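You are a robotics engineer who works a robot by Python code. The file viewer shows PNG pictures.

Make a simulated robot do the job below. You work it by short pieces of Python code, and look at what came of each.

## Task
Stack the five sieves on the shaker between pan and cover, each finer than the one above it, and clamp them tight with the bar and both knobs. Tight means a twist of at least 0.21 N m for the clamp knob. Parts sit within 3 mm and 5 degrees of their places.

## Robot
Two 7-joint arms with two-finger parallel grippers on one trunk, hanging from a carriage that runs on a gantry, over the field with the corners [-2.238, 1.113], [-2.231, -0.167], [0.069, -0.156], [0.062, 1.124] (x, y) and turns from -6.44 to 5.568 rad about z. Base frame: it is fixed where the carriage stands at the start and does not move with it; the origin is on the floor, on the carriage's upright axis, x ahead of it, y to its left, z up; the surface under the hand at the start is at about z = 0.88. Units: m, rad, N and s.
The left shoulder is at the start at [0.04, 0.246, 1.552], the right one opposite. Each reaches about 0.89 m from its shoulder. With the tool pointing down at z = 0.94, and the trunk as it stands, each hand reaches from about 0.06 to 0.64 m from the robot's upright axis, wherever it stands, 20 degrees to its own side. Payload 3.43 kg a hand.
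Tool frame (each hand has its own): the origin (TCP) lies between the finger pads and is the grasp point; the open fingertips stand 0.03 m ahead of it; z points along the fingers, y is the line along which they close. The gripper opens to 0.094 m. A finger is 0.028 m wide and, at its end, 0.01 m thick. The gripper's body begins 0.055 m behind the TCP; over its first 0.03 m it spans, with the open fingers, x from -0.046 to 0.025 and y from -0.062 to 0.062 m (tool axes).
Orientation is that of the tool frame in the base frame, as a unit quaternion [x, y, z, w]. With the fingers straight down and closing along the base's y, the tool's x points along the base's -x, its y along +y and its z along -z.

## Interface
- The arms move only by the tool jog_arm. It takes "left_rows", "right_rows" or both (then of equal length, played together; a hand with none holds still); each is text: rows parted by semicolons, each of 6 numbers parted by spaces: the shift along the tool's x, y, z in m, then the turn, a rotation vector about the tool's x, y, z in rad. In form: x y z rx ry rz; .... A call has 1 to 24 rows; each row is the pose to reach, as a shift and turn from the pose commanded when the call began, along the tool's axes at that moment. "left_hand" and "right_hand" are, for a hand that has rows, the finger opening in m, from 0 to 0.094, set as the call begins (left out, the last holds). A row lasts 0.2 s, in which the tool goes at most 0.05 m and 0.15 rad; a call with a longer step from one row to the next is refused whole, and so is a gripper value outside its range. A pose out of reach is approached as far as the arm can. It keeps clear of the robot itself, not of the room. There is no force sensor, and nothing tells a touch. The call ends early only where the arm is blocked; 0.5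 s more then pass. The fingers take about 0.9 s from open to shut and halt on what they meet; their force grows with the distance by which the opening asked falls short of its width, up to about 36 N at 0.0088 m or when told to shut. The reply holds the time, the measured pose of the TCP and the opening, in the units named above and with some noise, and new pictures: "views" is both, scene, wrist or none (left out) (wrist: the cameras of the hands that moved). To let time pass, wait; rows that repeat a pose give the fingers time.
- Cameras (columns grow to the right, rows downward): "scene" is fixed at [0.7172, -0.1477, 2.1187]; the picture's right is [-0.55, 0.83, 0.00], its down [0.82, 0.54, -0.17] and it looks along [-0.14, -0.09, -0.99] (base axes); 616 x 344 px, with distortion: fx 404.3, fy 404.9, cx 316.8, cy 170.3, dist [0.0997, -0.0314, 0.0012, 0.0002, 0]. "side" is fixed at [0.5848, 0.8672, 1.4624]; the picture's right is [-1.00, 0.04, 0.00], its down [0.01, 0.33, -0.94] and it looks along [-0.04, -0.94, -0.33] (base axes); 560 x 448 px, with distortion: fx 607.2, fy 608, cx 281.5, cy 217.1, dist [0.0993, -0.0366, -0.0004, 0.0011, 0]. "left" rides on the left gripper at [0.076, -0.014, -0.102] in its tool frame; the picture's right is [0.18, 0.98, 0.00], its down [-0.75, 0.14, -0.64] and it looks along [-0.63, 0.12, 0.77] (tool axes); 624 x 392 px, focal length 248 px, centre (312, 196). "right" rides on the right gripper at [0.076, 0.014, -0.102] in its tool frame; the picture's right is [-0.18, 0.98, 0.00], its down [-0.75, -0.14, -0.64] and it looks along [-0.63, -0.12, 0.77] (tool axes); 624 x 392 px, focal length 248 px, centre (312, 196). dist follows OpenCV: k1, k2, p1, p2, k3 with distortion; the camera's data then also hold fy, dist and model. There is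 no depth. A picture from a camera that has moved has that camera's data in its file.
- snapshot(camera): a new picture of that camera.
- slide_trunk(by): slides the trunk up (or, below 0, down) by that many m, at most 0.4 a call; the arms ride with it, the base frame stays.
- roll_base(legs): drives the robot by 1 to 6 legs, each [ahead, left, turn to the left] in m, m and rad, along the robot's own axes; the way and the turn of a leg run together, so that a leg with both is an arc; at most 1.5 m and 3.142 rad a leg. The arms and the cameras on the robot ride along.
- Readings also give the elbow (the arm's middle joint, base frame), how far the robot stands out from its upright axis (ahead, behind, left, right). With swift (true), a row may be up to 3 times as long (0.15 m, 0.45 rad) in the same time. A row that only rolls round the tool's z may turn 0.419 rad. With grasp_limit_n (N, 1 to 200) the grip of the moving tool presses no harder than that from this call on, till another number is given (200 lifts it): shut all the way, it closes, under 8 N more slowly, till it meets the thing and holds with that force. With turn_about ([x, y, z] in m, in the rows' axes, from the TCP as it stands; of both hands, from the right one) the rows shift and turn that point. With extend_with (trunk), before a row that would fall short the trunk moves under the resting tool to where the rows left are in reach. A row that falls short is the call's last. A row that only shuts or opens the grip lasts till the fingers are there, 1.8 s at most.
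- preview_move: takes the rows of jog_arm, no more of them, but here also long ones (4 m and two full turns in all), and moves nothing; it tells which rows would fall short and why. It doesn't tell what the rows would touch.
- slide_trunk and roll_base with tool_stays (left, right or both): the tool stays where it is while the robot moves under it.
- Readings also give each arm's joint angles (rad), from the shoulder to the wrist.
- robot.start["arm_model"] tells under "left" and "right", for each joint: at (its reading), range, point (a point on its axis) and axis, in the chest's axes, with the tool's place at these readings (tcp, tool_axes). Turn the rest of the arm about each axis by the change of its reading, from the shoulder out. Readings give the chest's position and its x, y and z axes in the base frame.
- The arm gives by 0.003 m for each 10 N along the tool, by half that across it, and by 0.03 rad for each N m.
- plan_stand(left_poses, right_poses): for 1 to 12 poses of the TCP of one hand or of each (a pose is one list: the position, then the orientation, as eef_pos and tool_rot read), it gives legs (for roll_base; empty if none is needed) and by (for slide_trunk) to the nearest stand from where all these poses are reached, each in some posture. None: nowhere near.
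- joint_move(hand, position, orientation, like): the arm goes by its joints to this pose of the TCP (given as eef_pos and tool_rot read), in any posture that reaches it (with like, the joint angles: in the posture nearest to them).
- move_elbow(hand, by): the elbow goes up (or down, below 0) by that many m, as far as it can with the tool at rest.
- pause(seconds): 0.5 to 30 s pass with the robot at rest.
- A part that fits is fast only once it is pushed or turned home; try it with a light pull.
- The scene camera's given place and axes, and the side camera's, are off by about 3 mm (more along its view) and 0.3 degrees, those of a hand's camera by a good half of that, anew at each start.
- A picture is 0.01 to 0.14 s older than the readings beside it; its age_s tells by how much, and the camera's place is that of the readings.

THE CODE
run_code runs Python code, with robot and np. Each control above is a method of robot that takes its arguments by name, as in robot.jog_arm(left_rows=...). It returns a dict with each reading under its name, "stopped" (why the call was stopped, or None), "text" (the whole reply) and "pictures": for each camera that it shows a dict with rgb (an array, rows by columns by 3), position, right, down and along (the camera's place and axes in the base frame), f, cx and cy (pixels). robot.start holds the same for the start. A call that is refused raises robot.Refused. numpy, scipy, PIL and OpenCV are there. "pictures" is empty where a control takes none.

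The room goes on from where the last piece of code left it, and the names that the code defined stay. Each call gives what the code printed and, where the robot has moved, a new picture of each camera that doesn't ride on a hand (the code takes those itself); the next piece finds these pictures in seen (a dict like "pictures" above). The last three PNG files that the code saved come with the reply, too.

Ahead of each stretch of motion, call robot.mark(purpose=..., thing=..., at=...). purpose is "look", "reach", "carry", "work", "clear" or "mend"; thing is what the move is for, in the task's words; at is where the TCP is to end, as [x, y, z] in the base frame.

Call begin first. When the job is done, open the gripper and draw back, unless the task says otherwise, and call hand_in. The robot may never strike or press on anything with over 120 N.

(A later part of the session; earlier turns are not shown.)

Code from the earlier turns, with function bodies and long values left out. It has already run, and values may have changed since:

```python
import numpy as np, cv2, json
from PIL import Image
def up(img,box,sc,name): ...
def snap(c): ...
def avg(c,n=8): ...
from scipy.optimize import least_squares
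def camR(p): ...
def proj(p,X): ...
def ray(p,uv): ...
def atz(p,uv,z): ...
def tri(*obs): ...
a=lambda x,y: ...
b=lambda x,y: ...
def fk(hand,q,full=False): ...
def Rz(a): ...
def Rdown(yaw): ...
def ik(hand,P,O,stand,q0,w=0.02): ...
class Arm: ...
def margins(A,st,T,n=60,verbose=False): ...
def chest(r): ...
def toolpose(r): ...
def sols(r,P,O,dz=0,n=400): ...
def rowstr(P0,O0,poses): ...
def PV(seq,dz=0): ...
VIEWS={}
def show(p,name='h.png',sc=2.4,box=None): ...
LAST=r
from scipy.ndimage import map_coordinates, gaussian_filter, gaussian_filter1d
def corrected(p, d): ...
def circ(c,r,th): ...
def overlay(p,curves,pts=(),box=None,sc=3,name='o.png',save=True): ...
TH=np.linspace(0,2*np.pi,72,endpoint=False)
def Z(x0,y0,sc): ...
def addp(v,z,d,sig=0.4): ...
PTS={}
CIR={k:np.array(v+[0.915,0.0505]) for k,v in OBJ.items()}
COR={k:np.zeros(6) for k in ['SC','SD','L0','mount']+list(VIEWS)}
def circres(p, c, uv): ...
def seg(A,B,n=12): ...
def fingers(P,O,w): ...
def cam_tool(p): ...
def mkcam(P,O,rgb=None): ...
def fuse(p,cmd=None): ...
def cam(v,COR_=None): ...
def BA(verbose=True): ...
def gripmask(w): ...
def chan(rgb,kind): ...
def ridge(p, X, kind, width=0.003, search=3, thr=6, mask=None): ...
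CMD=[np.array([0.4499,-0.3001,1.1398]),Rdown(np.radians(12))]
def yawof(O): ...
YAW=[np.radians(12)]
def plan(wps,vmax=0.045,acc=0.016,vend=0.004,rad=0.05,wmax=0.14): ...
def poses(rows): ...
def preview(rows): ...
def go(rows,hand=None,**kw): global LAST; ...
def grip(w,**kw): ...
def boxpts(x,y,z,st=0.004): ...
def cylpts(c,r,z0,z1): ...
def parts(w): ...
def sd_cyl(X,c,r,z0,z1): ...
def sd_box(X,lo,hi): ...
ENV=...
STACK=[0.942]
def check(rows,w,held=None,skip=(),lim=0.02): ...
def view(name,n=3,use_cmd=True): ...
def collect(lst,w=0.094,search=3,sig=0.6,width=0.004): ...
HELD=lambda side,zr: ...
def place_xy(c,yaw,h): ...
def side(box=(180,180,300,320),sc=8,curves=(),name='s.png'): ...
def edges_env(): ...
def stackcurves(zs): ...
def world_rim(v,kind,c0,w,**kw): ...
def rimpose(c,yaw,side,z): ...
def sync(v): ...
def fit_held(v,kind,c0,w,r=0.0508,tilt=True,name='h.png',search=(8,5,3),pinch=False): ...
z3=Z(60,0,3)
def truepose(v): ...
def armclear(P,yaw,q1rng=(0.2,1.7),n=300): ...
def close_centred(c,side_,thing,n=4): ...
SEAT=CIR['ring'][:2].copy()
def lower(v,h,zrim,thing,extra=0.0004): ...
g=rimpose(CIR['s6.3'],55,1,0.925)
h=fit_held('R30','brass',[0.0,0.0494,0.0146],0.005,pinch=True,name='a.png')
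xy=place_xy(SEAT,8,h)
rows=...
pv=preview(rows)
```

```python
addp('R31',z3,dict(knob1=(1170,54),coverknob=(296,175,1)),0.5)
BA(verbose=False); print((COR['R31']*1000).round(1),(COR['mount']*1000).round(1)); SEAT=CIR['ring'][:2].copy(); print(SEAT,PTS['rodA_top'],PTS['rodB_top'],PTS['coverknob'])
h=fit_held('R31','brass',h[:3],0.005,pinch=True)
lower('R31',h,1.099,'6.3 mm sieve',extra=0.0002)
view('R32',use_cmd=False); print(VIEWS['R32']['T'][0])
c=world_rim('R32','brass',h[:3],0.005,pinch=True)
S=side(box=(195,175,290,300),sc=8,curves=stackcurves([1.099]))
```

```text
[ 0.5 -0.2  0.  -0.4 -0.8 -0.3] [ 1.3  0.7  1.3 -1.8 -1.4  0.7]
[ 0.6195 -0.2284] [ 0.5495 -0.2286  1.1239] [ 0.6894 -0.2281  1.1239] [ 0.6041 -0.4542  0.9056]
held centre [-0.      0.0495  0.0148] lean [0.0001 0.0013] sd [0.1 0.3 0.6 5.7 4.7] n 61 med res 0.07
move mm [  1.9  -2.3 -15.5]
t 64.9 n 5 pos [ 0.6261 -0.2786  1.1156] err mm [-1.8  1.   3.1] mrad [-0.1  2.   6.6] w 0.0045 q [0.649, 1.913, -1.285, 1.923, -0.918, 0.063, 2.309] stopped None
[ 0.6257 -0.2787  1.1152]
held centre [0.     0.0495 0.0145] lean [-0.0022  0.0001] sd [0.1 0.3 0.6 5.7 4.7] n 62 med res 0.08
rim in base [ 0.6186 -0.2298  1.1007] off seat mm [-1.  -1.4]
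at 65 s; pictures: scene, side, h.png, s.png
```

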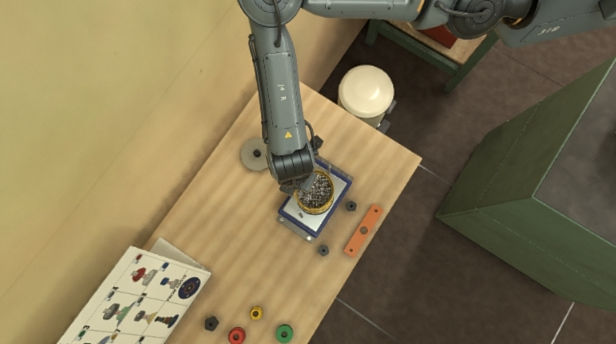

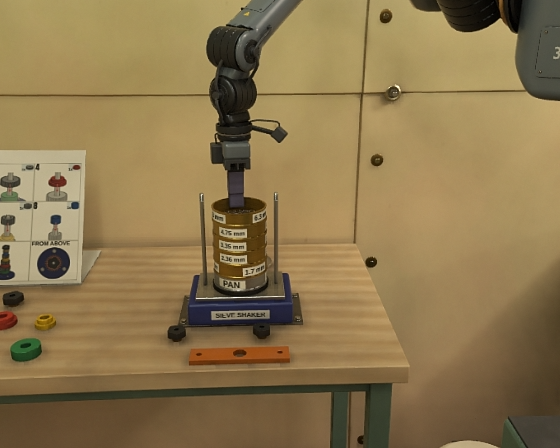

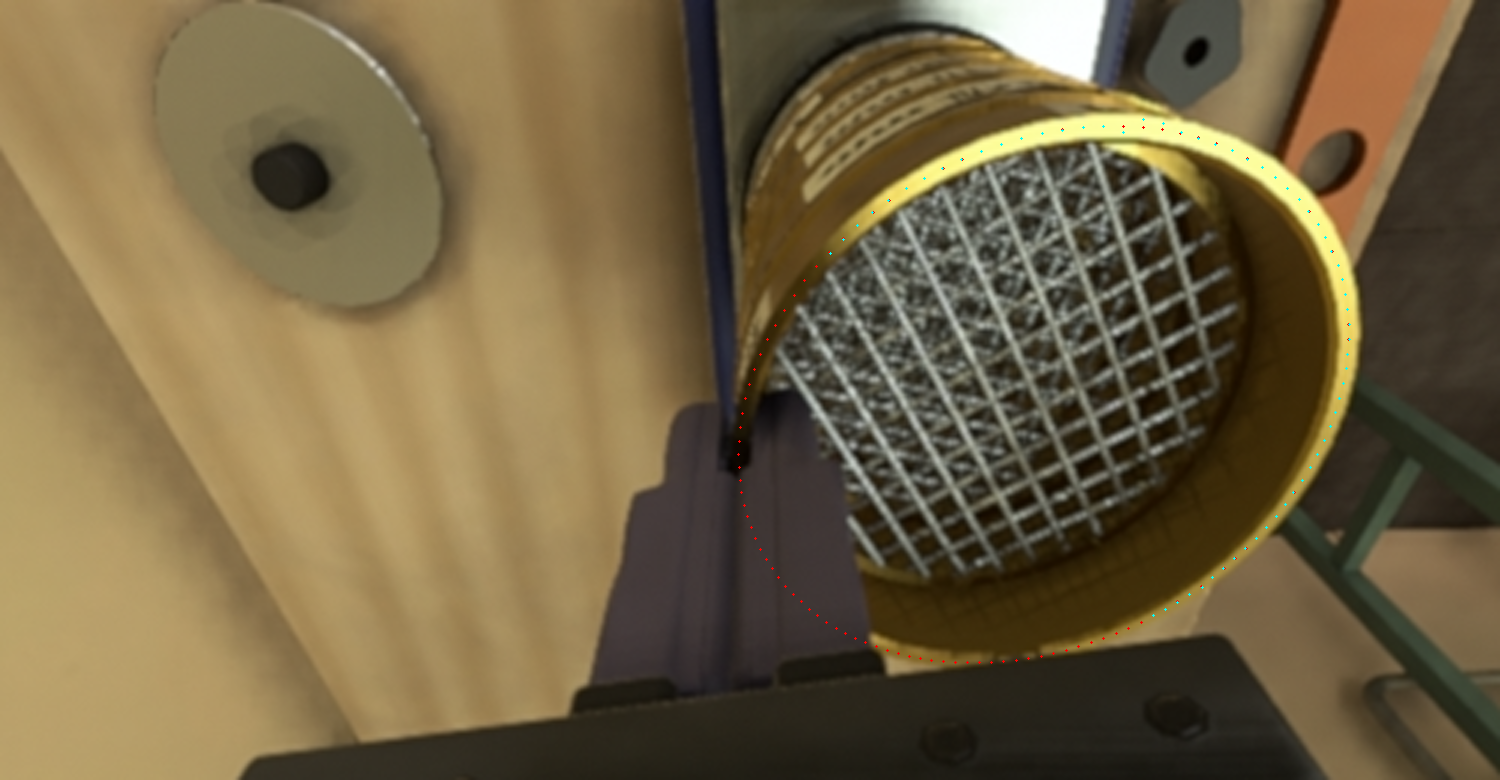

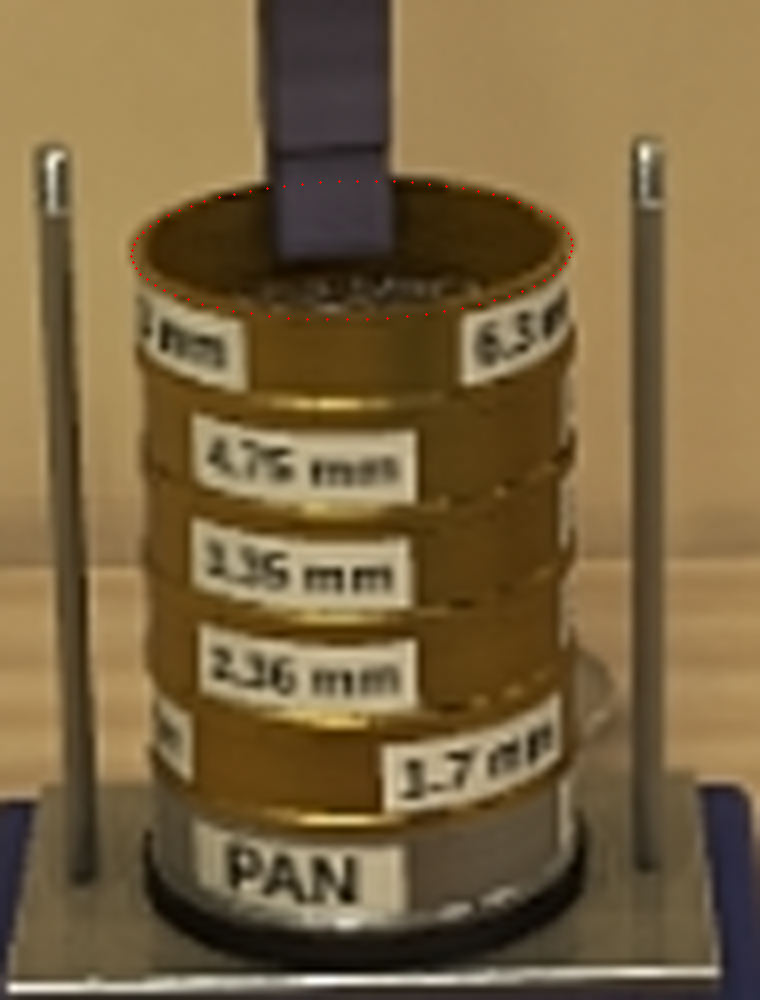

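```python
robot.mark(purpose="clear",thing="6.3 mm sieve",at=[float(x) for x in CMD[0]])
grip(0.026)
view('R33',use_cmd=False); print(VIEWS['R33']['T'][0])
c63=world_rim('R33','brass',h[:3],0.026,tilt=True,name='a.png')
STACK[0]=1.1; sync('R33')
ck=PTS['coverknob']
cv_=[circ(ck,0.009,TH[::2]),circ([ck[0],ck[1],0.888],0.009,TH[::2]),circ([ck[0],ck[1],0.888],0.0525,TH)]
i1=overlay(cam('R6'),cv_,box=(0,0,170,140),sc=5,save=False); i2=overlay(cam('R31'),cv_,box=(105,0,225,105),sc=7,save=False)[:700]
i3=overlay(cam('SD'),cv_,box=(222,243,278,276),sc=15,save=False); i4=overlay(cam('R0'),cv_,box=(293,162,353,212),sc=14,save=False)[:495]
Image.fromarray(np.hstack([i1,i2])).save('b.png'); Image.fromarray(np.hstack([i3,i4])).save('c.png')
```

```text
t 65.6 n 1 pos [ 0.6263 -0.2779  1.113 ] err mm [-1.6  1.7  0.5] mrad [0.  0.  0.4] w 0.0266 q [0.649, 1.909, -1.288, 1.92, -0.913, 0.061, 2.313] stopped None
[ 0.6265 -0.2785  1.1132]
held centre [-0.0003  0.0505  0.0141] lean [-0.0181 -0.0072] sd [0.1 0.1 0.2 3.6 3.9] n 70 med res 0.13
rim in base [ 0.6198 -0.2285  1.0991] off seat mm [ 0.3 -0.1]
at 66 s; pictures: scene, side, a.png, b.png, c.png
```

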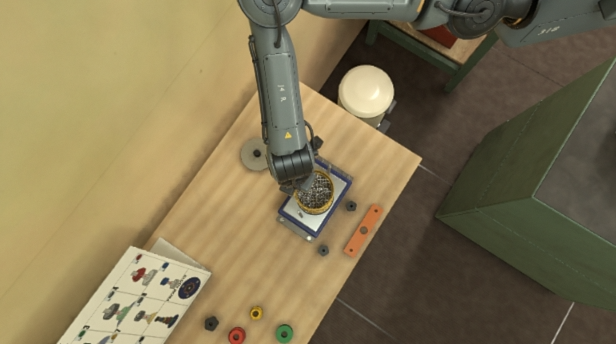

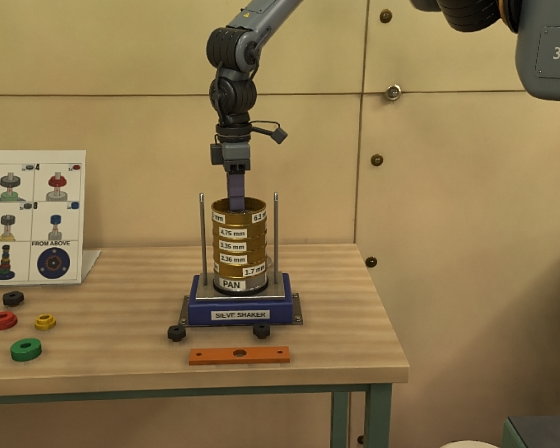

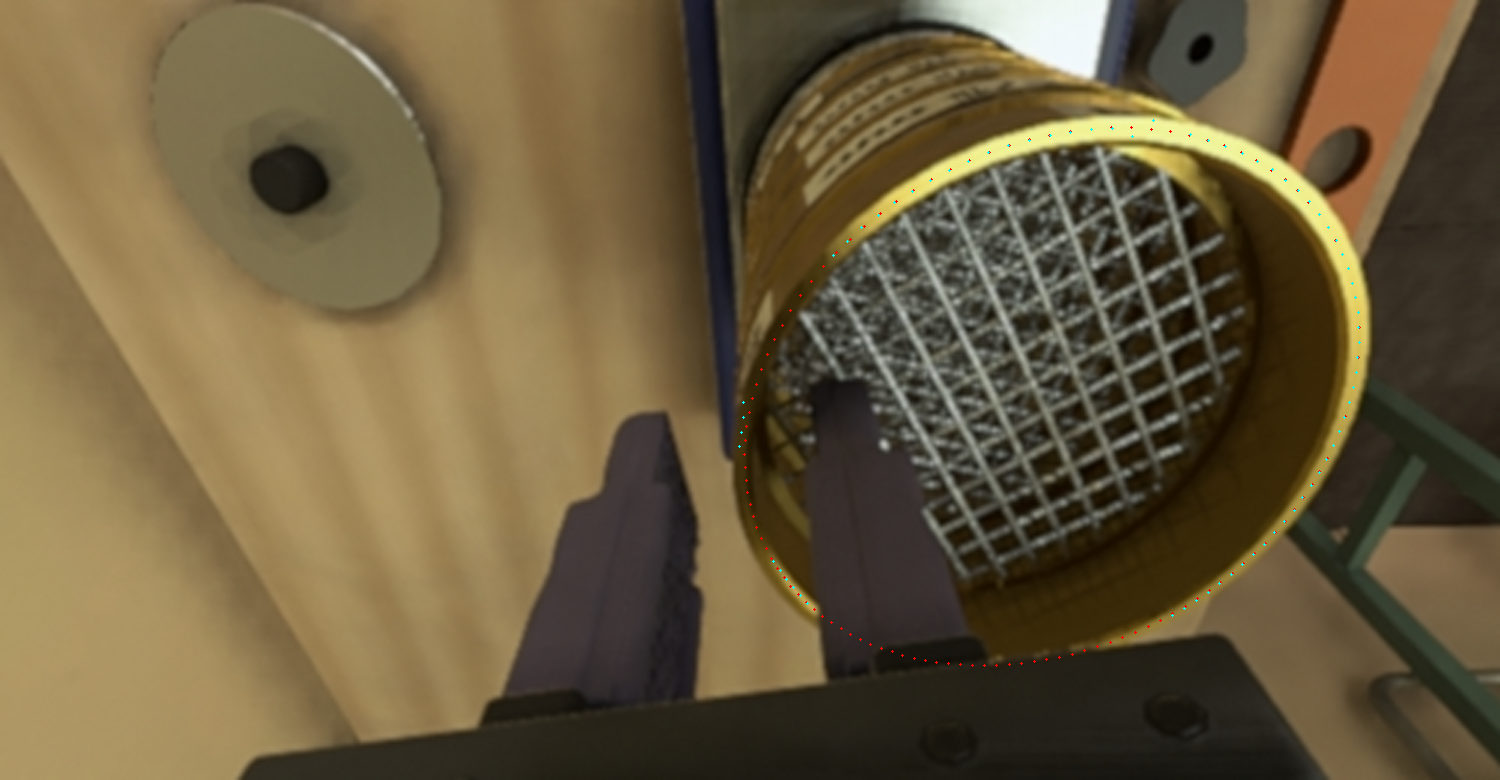

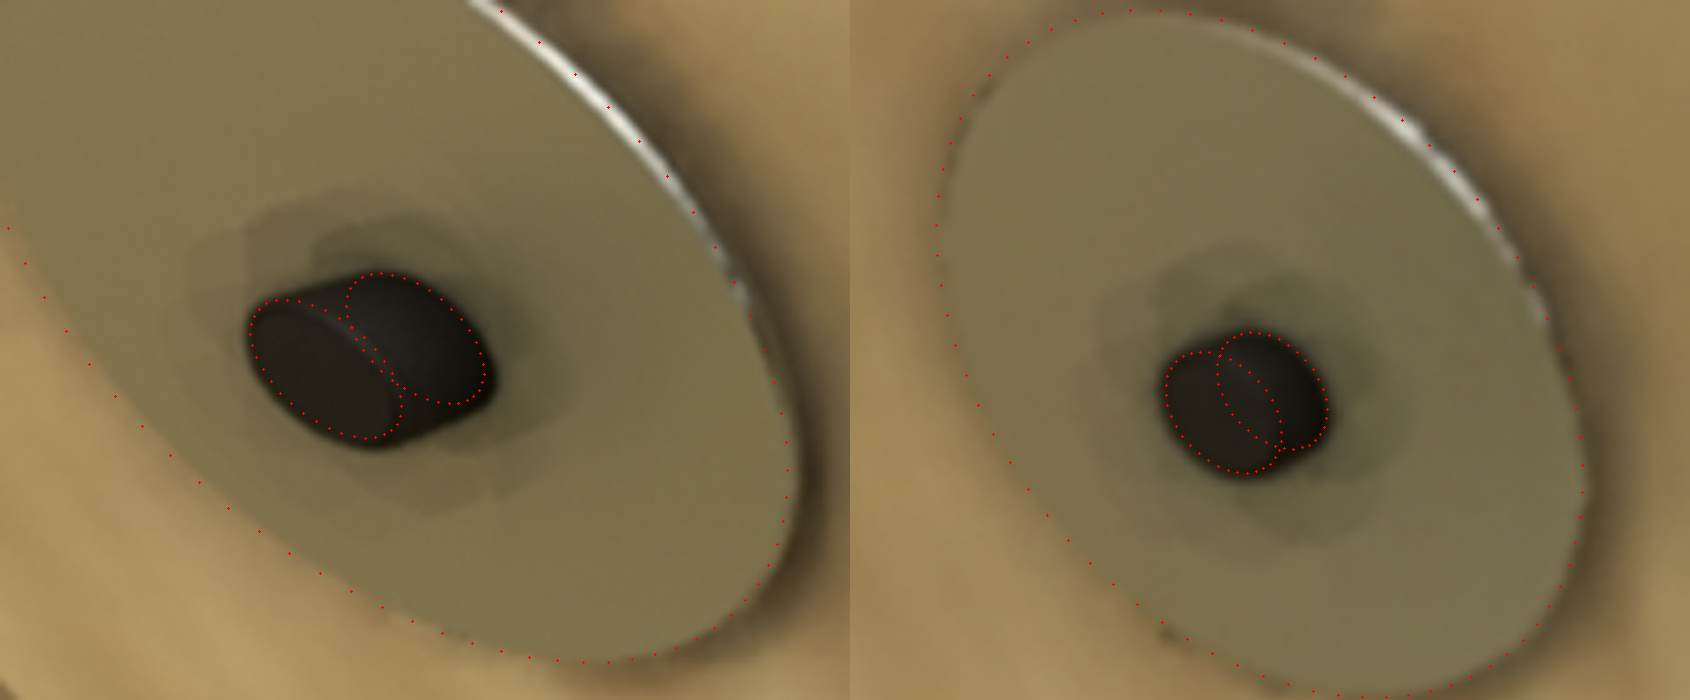

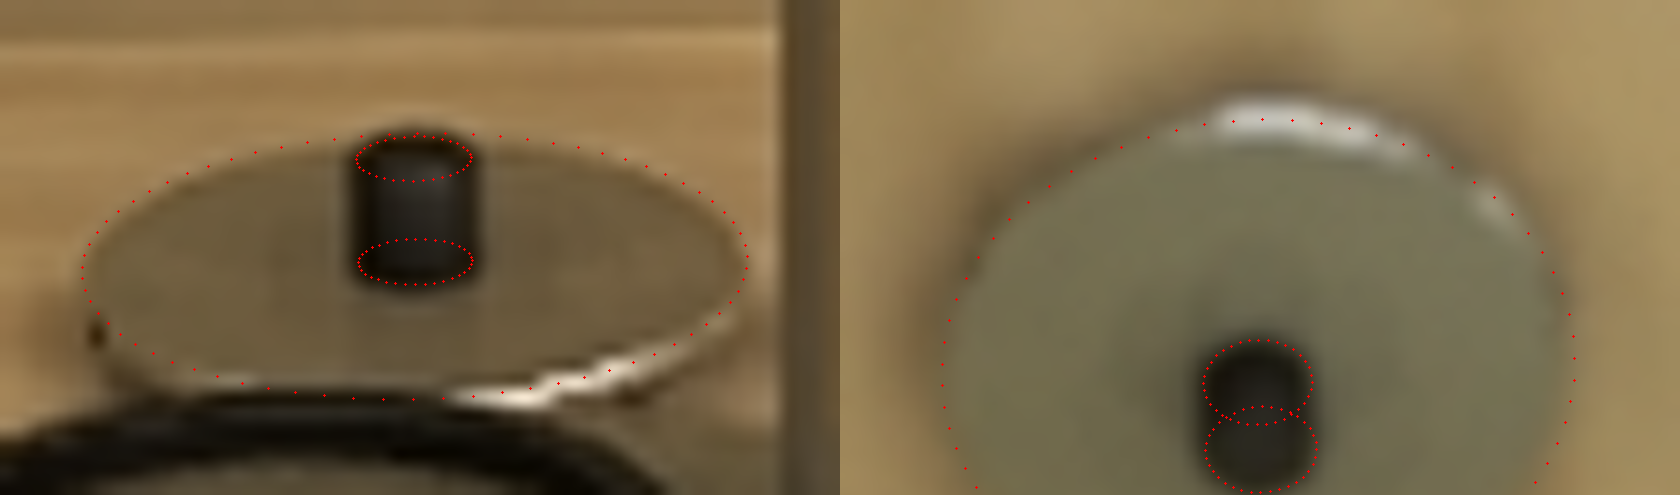

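```python
g=(ck[0],ck[1],0.9235,8)
rows=plan([(CMD[0][0],CMD[0][1],1.165,8,0.025),(0.61,-0.40,1.14,8,0.06),(g[0],g[1],1.04,8,0.06),g]); check(rows,0.042,lim=0.03); pv=preview(rows); print(pv, rows[:5])
assert pv.startswith('every')
robot.mark(purpose="reach",thing="cover",at=[float(x) for x in g[:3]])
go(rows,hand=0.042)
view('R34',use_cmd=False); print(VIEWS['R34']['T'][0])
cv_=[circ(ck,0.010,TH[::2]),circ([ck[0],ck[1],0.8875],0.010,TH[::2]),circ([ck[0],ck[1],0.8875],0.0525,TH)]
_=overlay(cam('R34'),cv_,box=(160,20,460,240),sc=4.5,name='h.png')
```

```text
13 rows; ['fingers-table 15.5mm @13.0', 'fingers-cover 5.5mm @13.0', 'fingers-stack -16.8mm @0.0']
every row is in reach [[ 0.6265 -0.2785  1.1236  0.1396]
 [ 0.6264 -0.2792  1.1476  0.1396]
 [ 0.6247 -0.2918  1.1606  0.1396]
 [ 0.6209 -0.3199  1.1565  0.1396]
 [ 0.6154 -0.3602  1.147   0.1396]]
t 68.7 n 13 pos [ 0.6067 -0.4544  0.9233] err mm [ 2.6 -0.2 -0.2] mrad [-0.1  2.   0.4] w 0.0426 q [0.606, 1.578, -2.026, 1.306, -0.157, 0.269, 2.194] stopped None
[ 0.6072 -0.4546  0.9231]
at 69 s; pictures: scene, side, h.png
```

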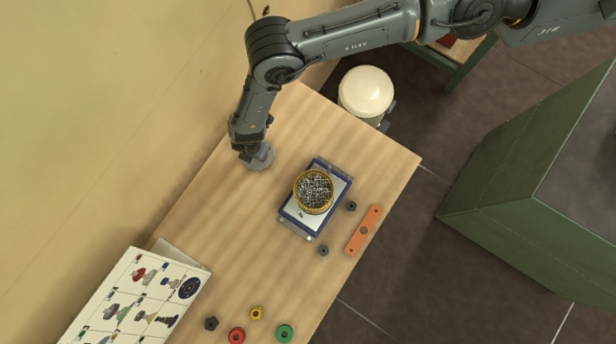

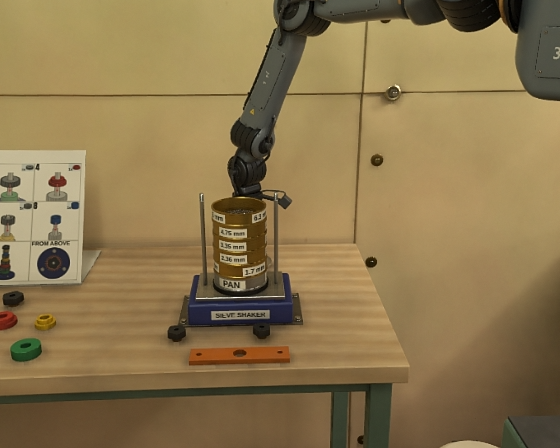

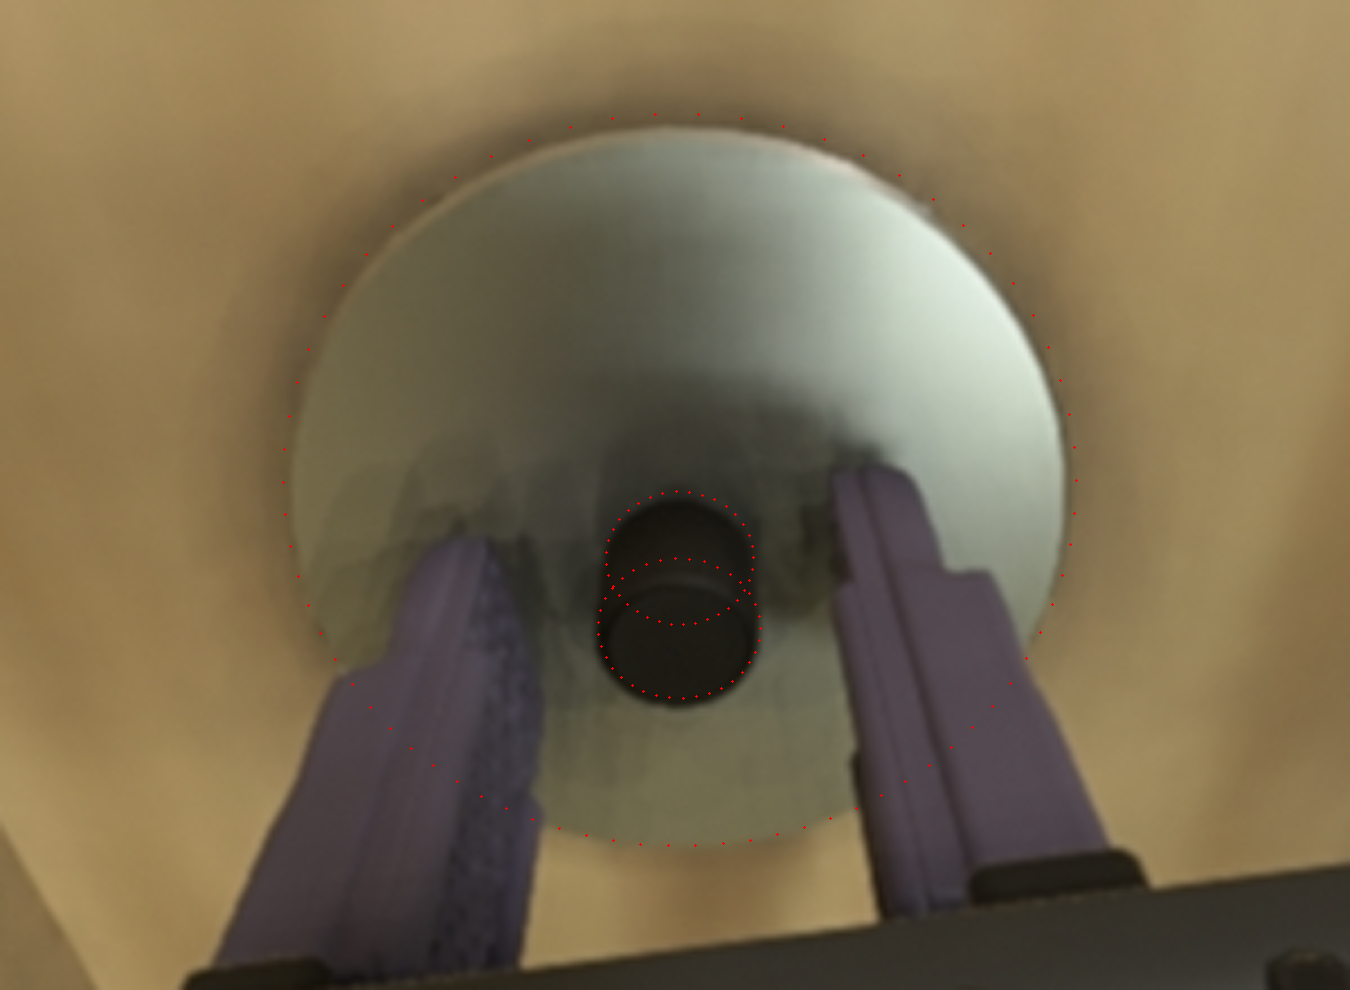

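```python
def edge(p,X,search=4,thr=3,mask=None,img=None,sign=0,closed=True):
    f=p['rgb'].astype(float) if img is None else img[...,None]; u=proj(p,X)
    t=(np.roll(u,-1,0)-np.roll(u,1,0)) if closed else np.gradient(u,axis=0); t/=np.linalg.norm(t,axis=1,keepdims=True); n=np.c_[t[:,1],-t[:,0]]
    H,W=f.shape[:2]; s=np.arange(-search-4,search+4.01,0.2); out=[]
    for i in range(len(u)):
        if not(2<u[i,0]<W-3 and 2<u[i,1]<H-3): continue
        if mask is not None and mask[int(u[i,1]),int(u[i,0])]: continue
        pr=np.array([np.mean([map_coordinates(f[...,c_],[u[i,1]+s*n[i,1]+k*t[i,1],u[i,0]+s*n[i,0]+k*t[i,0]],order=1,mode='nearest') for k in(-.7,0,.7)],0) for c_ in range(f.shape[2])])
        g=gaussian_filter1d(pr,0.7*5,axis=1,order=1)*5; g=np.linalg.norm(g,axis=0) if sign==0 else sign*g[0]
        j=np.argmax(np.where(np.abs(s)<=search,g,-1e9))
        if abs(s[j])>search-0.15 or g[j]<thr: continue
        d=0.5*(g[j-1]-g[j+1])/(g[j-1]-2*g[j]+g[j+1]-1e-9); out.append(u[i]+n[i]*(s[j]+0.2*d))
    return np.array(out).reshape(-1,2)
def fit_disc(v,c0,r,w,zsig=0.0005,name='h.png',search=(5,3,2),box=(160,20,460,240),sc=4.5):
    p=dict(cam('tool')); p['rgb']=VIEWS[v]['rgb']; m=gripmask(w); x=np.r_[c0,r]; th=np.linspace(0,2*np.pi,120,endpoint=False)
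    for se in search:
        uv=edge(p,circ(x,x[3],th),se,mask=m)
        def f(x):
            e=circres(p,x,uv)/0.5; return np.r_[np.sign(e)*np.sqrt(np.log1p(e*e/2)*2),(x[2]-c0[2])/zsig,(x[3]-r)/0.001]
        x=least_squares(f,x,x_scale=1e-3).x
    print('disc in tool',x,'n',len(uv),'res',np.median(np.abs(f(x))*0.5).round(2)); overlay(p,[circ(x,x[3],th)],uv,box=box,sc=sc,name=name); return x
P,O=VIEWS['R34']['T']
d=fit_disc('R34',[0.002,0,P[2]-0.886],0.052,0.042,name='a.png'); cc=P+O@d[:3]; print(cc)
sync('R34'); t=np.r_[cc[:2],CMD[0][2]-0.0015]
robot.mark(purpose="reach",thing="cover",at=[float(x) for x in t])
go(np.array([np.r_[t,YAW[0]]]*4),hand=0.0)
view('R35',use_cmd=False); P,O=VIEWS['R35']['T']; print(P)
hc=fit_disc('R35',[0.0,0,P[2]-0.886],0.052,LAST['right_gripper_width'])
```

```text
disc in tool [ 0.0016 -0.0001  0.0371  0.0524] n 82 res 0.4
[ 0.6056 -0.4549  0.886 ]
t 69.6 n 4 pos [ 0.6034 -0.4546  0.9225] err mm [-2.2  0.3  0.9] mrad [0.  0.  0.4] w 0.0196 q [0.6, 1.576, -2.028, 1.311, -0.148, 0.264, 2.197] stopped None
[ 0.6035 -0.4538  0.9223]
disc in tool [-0.0006 -0.0004  0.0362  0.0522] n 83 res 0.32
at 70 s; pictures: scene, side, a.png, h.png
```

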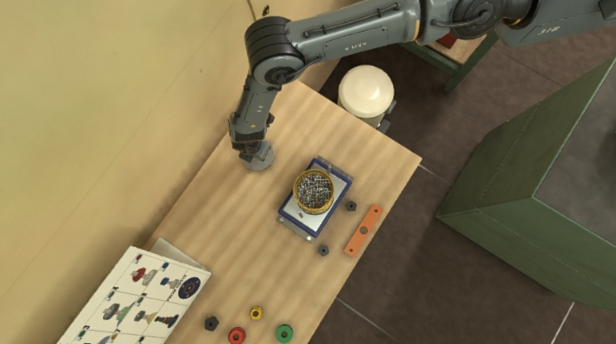

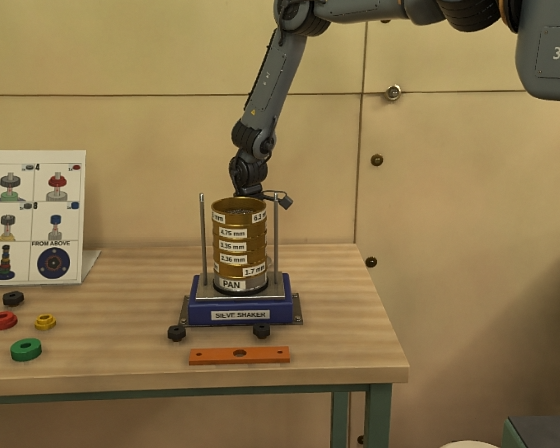

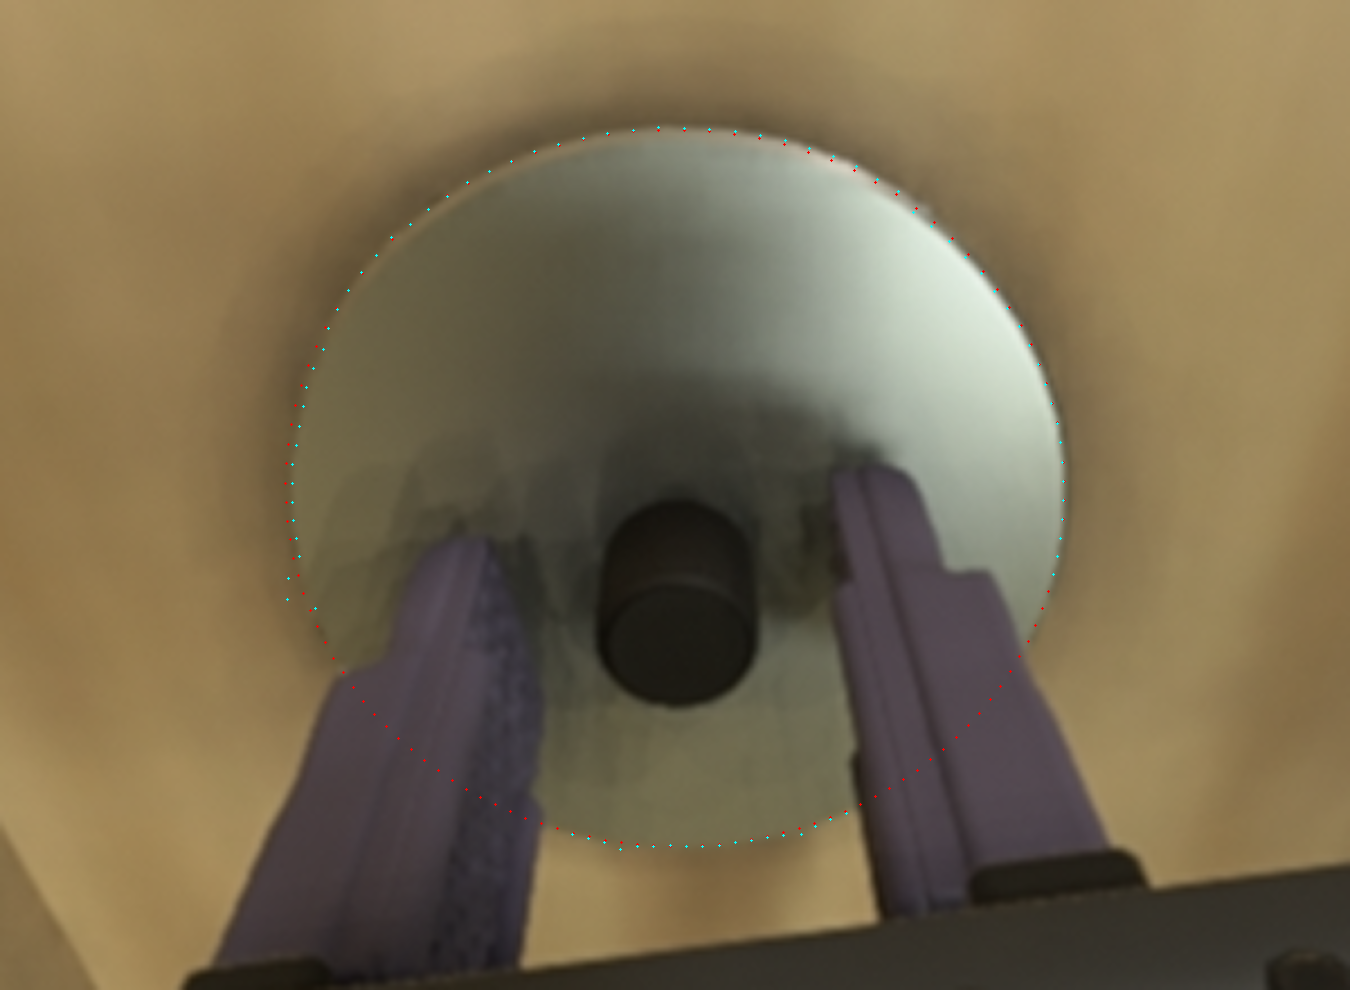

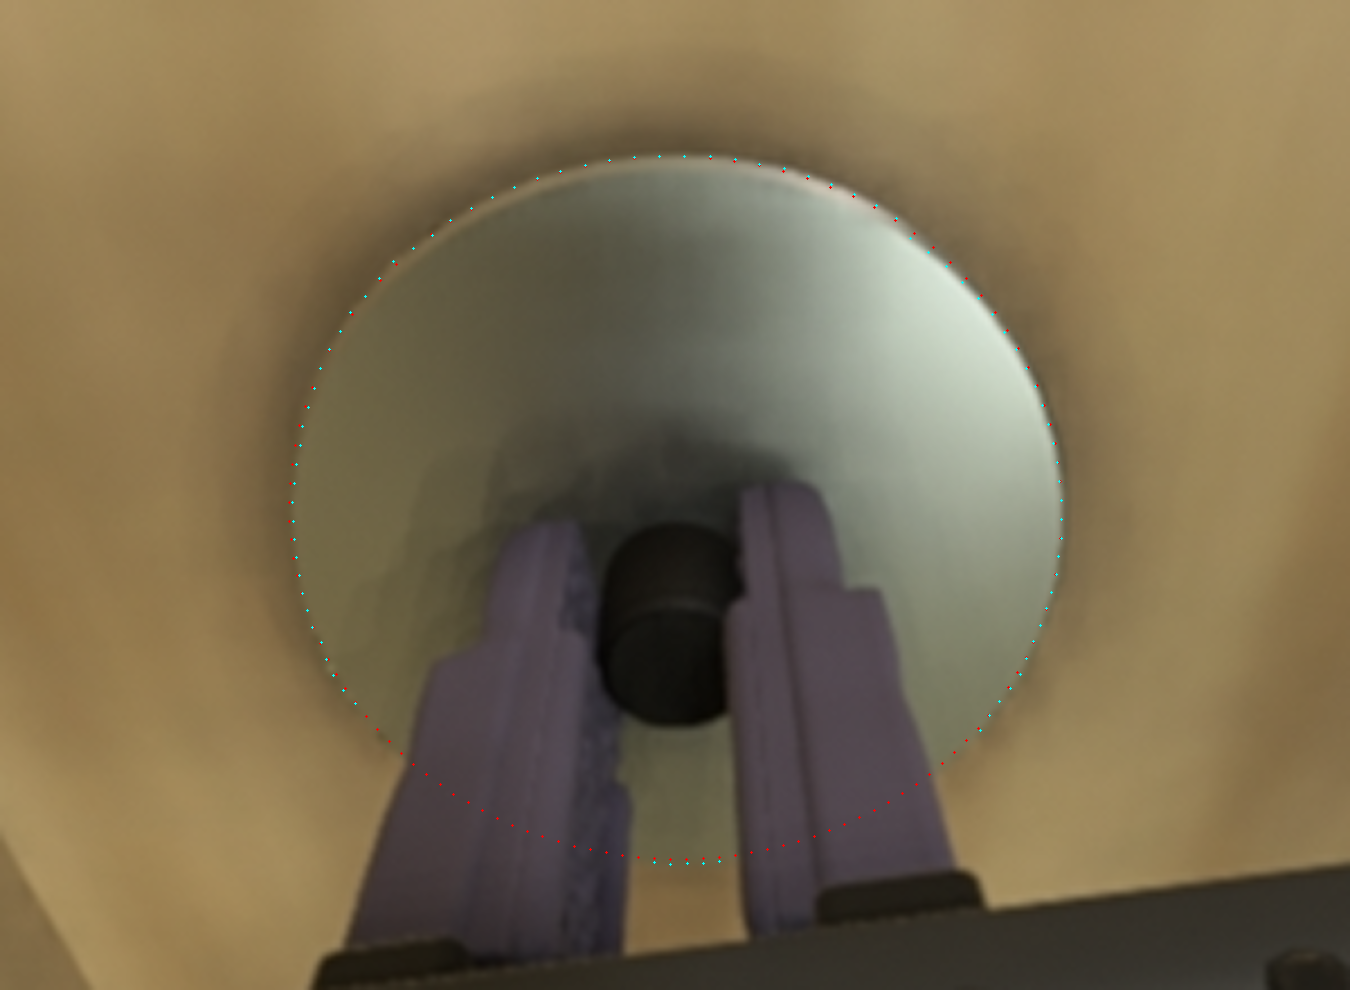

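```python
sync('R35')
xy=place_xy(SEAT,8,[hc[0],0]); print(xy)
HC=cylpts((0,0),0.0525,0.035,0.0445)
rows=plan([(CMD[0][0],CMD[0][1],1.08,8,0.09),(0.617,-0.36,1.168,8,0.06),(xy[0],xy[1],1.166,8,0.015),(xy[0],xy[1],1.153,8)],vmax=0.042,acc=0.014); check(rows,0.02,HC,skip=('cover',),lim=0.035); pv=preview(rows); print(pv)
assert pv.startswith('every')
robot.mark(purpose="carry",thing="cover",at=[float(xy[0]),float(xy[1]),1.139])
go(rows); del ENV['cover']
view('R36',use_cmd=False); P,O=VIEWS['R36']['T']; print(P)
hc=fit_disc('R36',hc[:3],0.0522,0.02,name='a.png'); print('cover off seat',((P+O@hc[:3])[:2]-SEAT)*1000)
_=overlay(cam('R36'),[circ(c63,0.0508,TH)]+edges_env(),box=(60,0,560,260),sc=3,name='h.png')
S=side(box=(195,175,290,240),sc=12,curves=stackcurves([1.0995]))
```

```text
[ 0.6189 -0.2285]
14 rows; ['fingers-table 14.3mm @0.0', 'fingers-stack 23.0mm @14.0', 'held-rodA 13.0mm @12.7', 'held-rodB 14.1mm @13.0', 'held-table -0.2mm @0.0', 'held-stack 8.5mm @14.0']
every row is in reach
t 72.9 n 14 pos [ 0.6174 -0.2295  1.1526] err mm [-1.5 -1.  -0.4] mrad [0.  0.  0.4] w 0.0196 q [0.7, 1.887, -1.154, 2.025, -1.084, 0.037, 2.442] stopped None
[ 0.6173 -0.2298  1.1537]
disc in tool [-0.0006 -0.0006  0.0362  0.0523] n 77 res 0.31
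cover off seat [-1.5083 -1.8396]
at 73 s; pictures: scene, side, a.png, h.png, s.png
```

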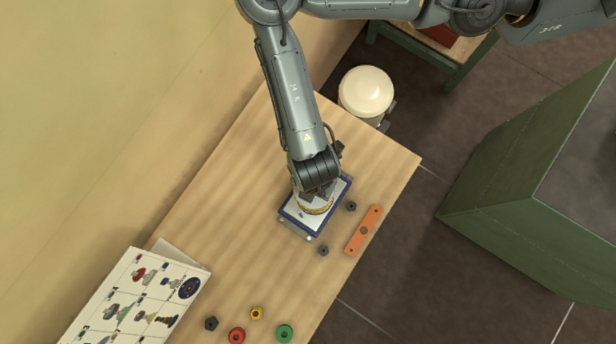

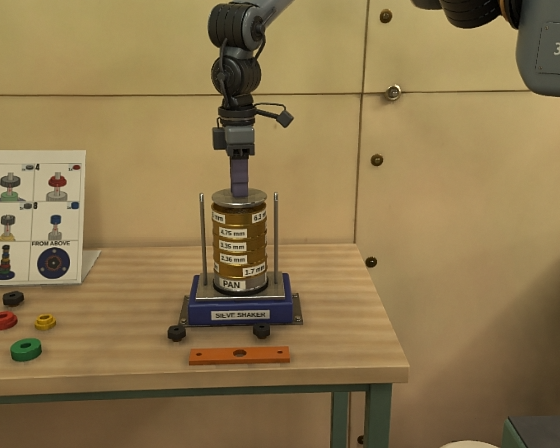

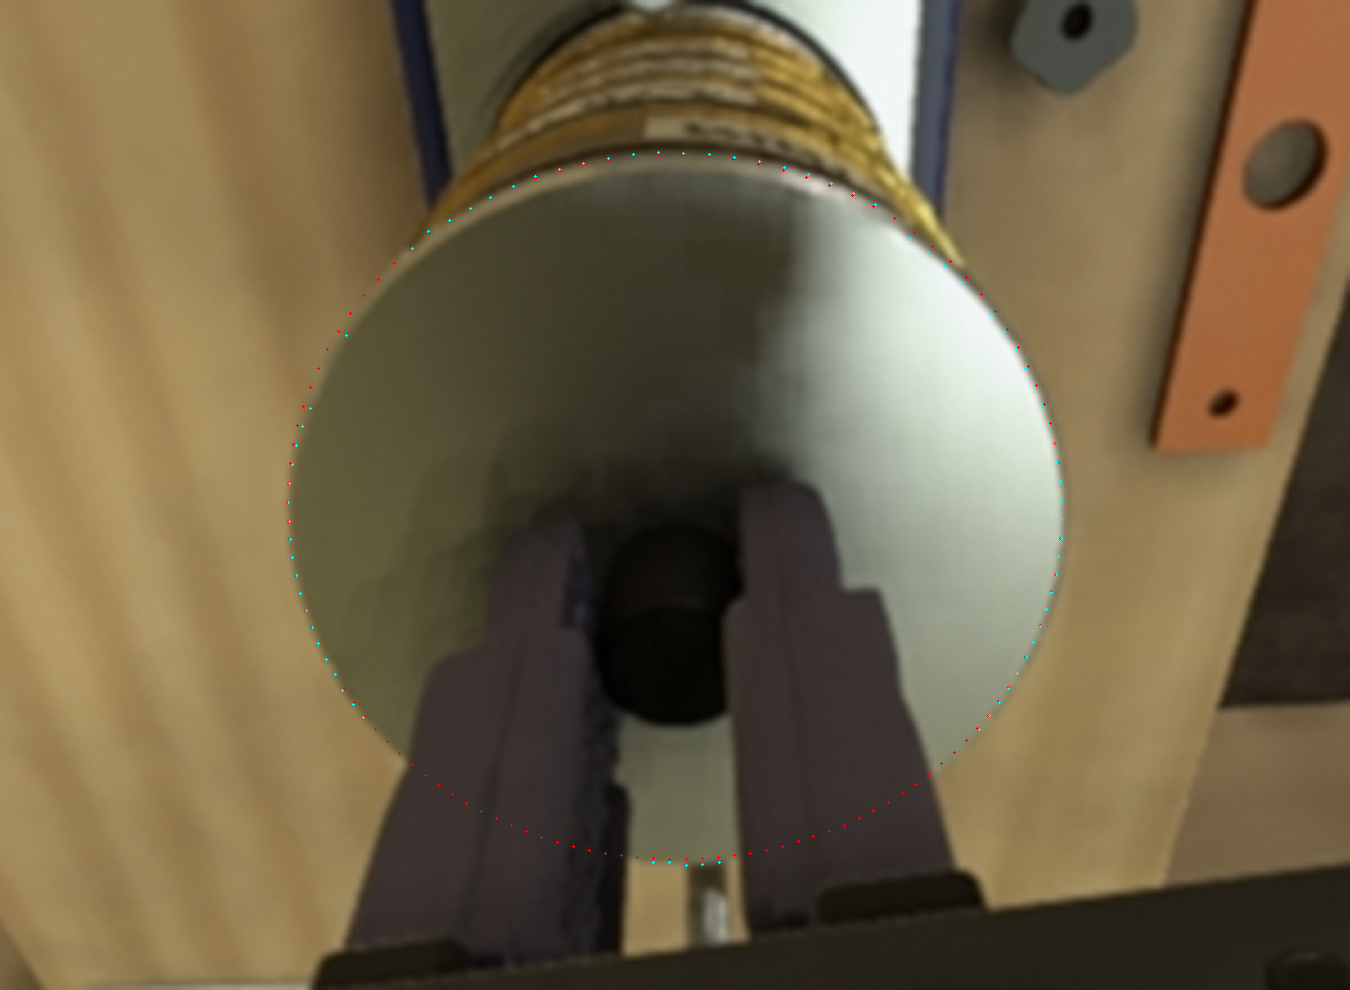

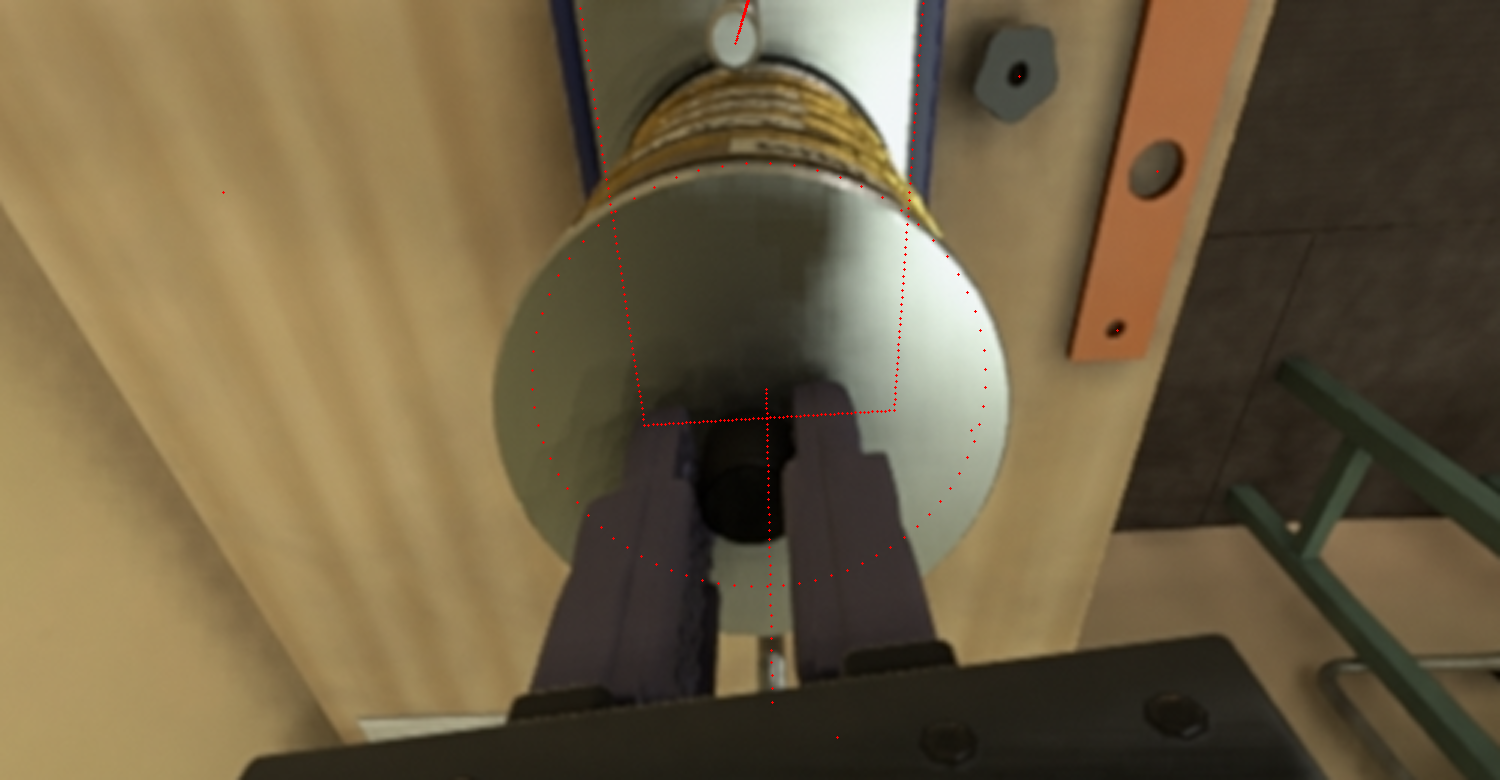

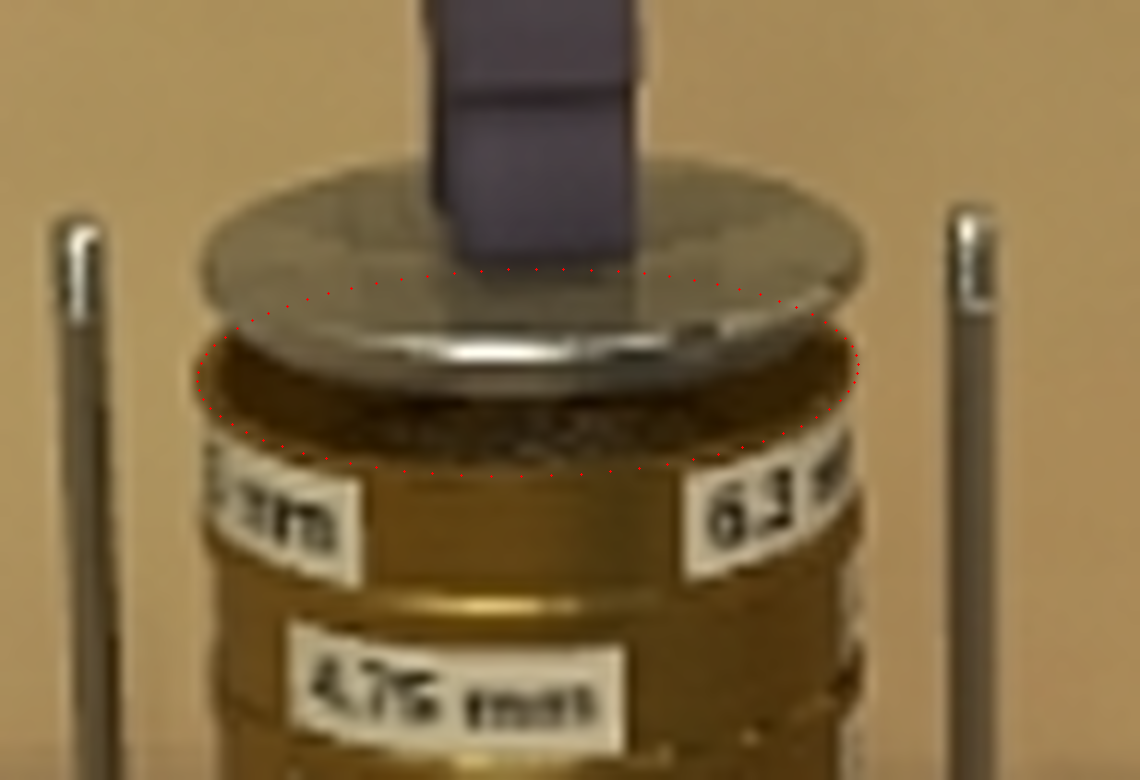

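```python
addp('R36',z3,dict(knob1=(1018,73),barC=(1157,170,.8),barH2=(1116,328),rodA_top=(735,38,0.7)),0.5)
BA(verbose=False); print((COR['R36']*1000).round(1),(COR['mount']*1000).round(1)); SEAT=CIR['ring'][:2].copy(); print(SEAT,PTS['rodA_top'],PTS['rodB_top'])
hc=fit_disc('R36',hc[:3],0.0522,0.02,name='a.png'); hc[1]=-0.0003
lower('R36',hc,1.1012,'cover',extra=0.0002)
view('R37',use_cmd=False); P,O=VIEWS['R37']['T']; print(P)
hc2=fit_disc('R37',hc[:3],0.0522,0.02,name='a.png'); print('cover off seat',((P+O@hc2[:3])[:2]-SEAT)*1000,(P+O@hc2[:3])[2])
S=side(box=(195,175,290,240),sc=12,curves=stackcurves([1.0995]))
```

```text
[ 0.4  0.1  0.1  0.4 -0.4 -0.1] [ 1.3  0.7  1.4 -1.9 -1.3  0.8]
[ 0.6195 -0.2284] [ 0.5494 -0.2285  1.124 ] [ 0.6894 -0.2281  1.1239]
disc in tool [-0.0006 -0.0005  0.0362  0.0523] n 77 res 0.3
move mm [  1.2   1.7 -16.4]
t 74.0 n 5 pos [ 0.6204 -0.2275  1.1384] err mm [ 0.3 -0.7  1.8] mrad [-0.1  2.   0.4] w 0.0196 q [0.682, 1.855, -1.173, 1.998, -1.058, 0.016, 2.436] stopped None
[ 0.62   -0.2277  1.1385]
disc in tool [-0.0008 -0.0008  0.0362  0.0525] n 83 res 0.34
cover off seat [ 1.3433 -0.069 ] 1.1023379531052633
at 74 s; pictures: scene, side, a.png, s.png
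```

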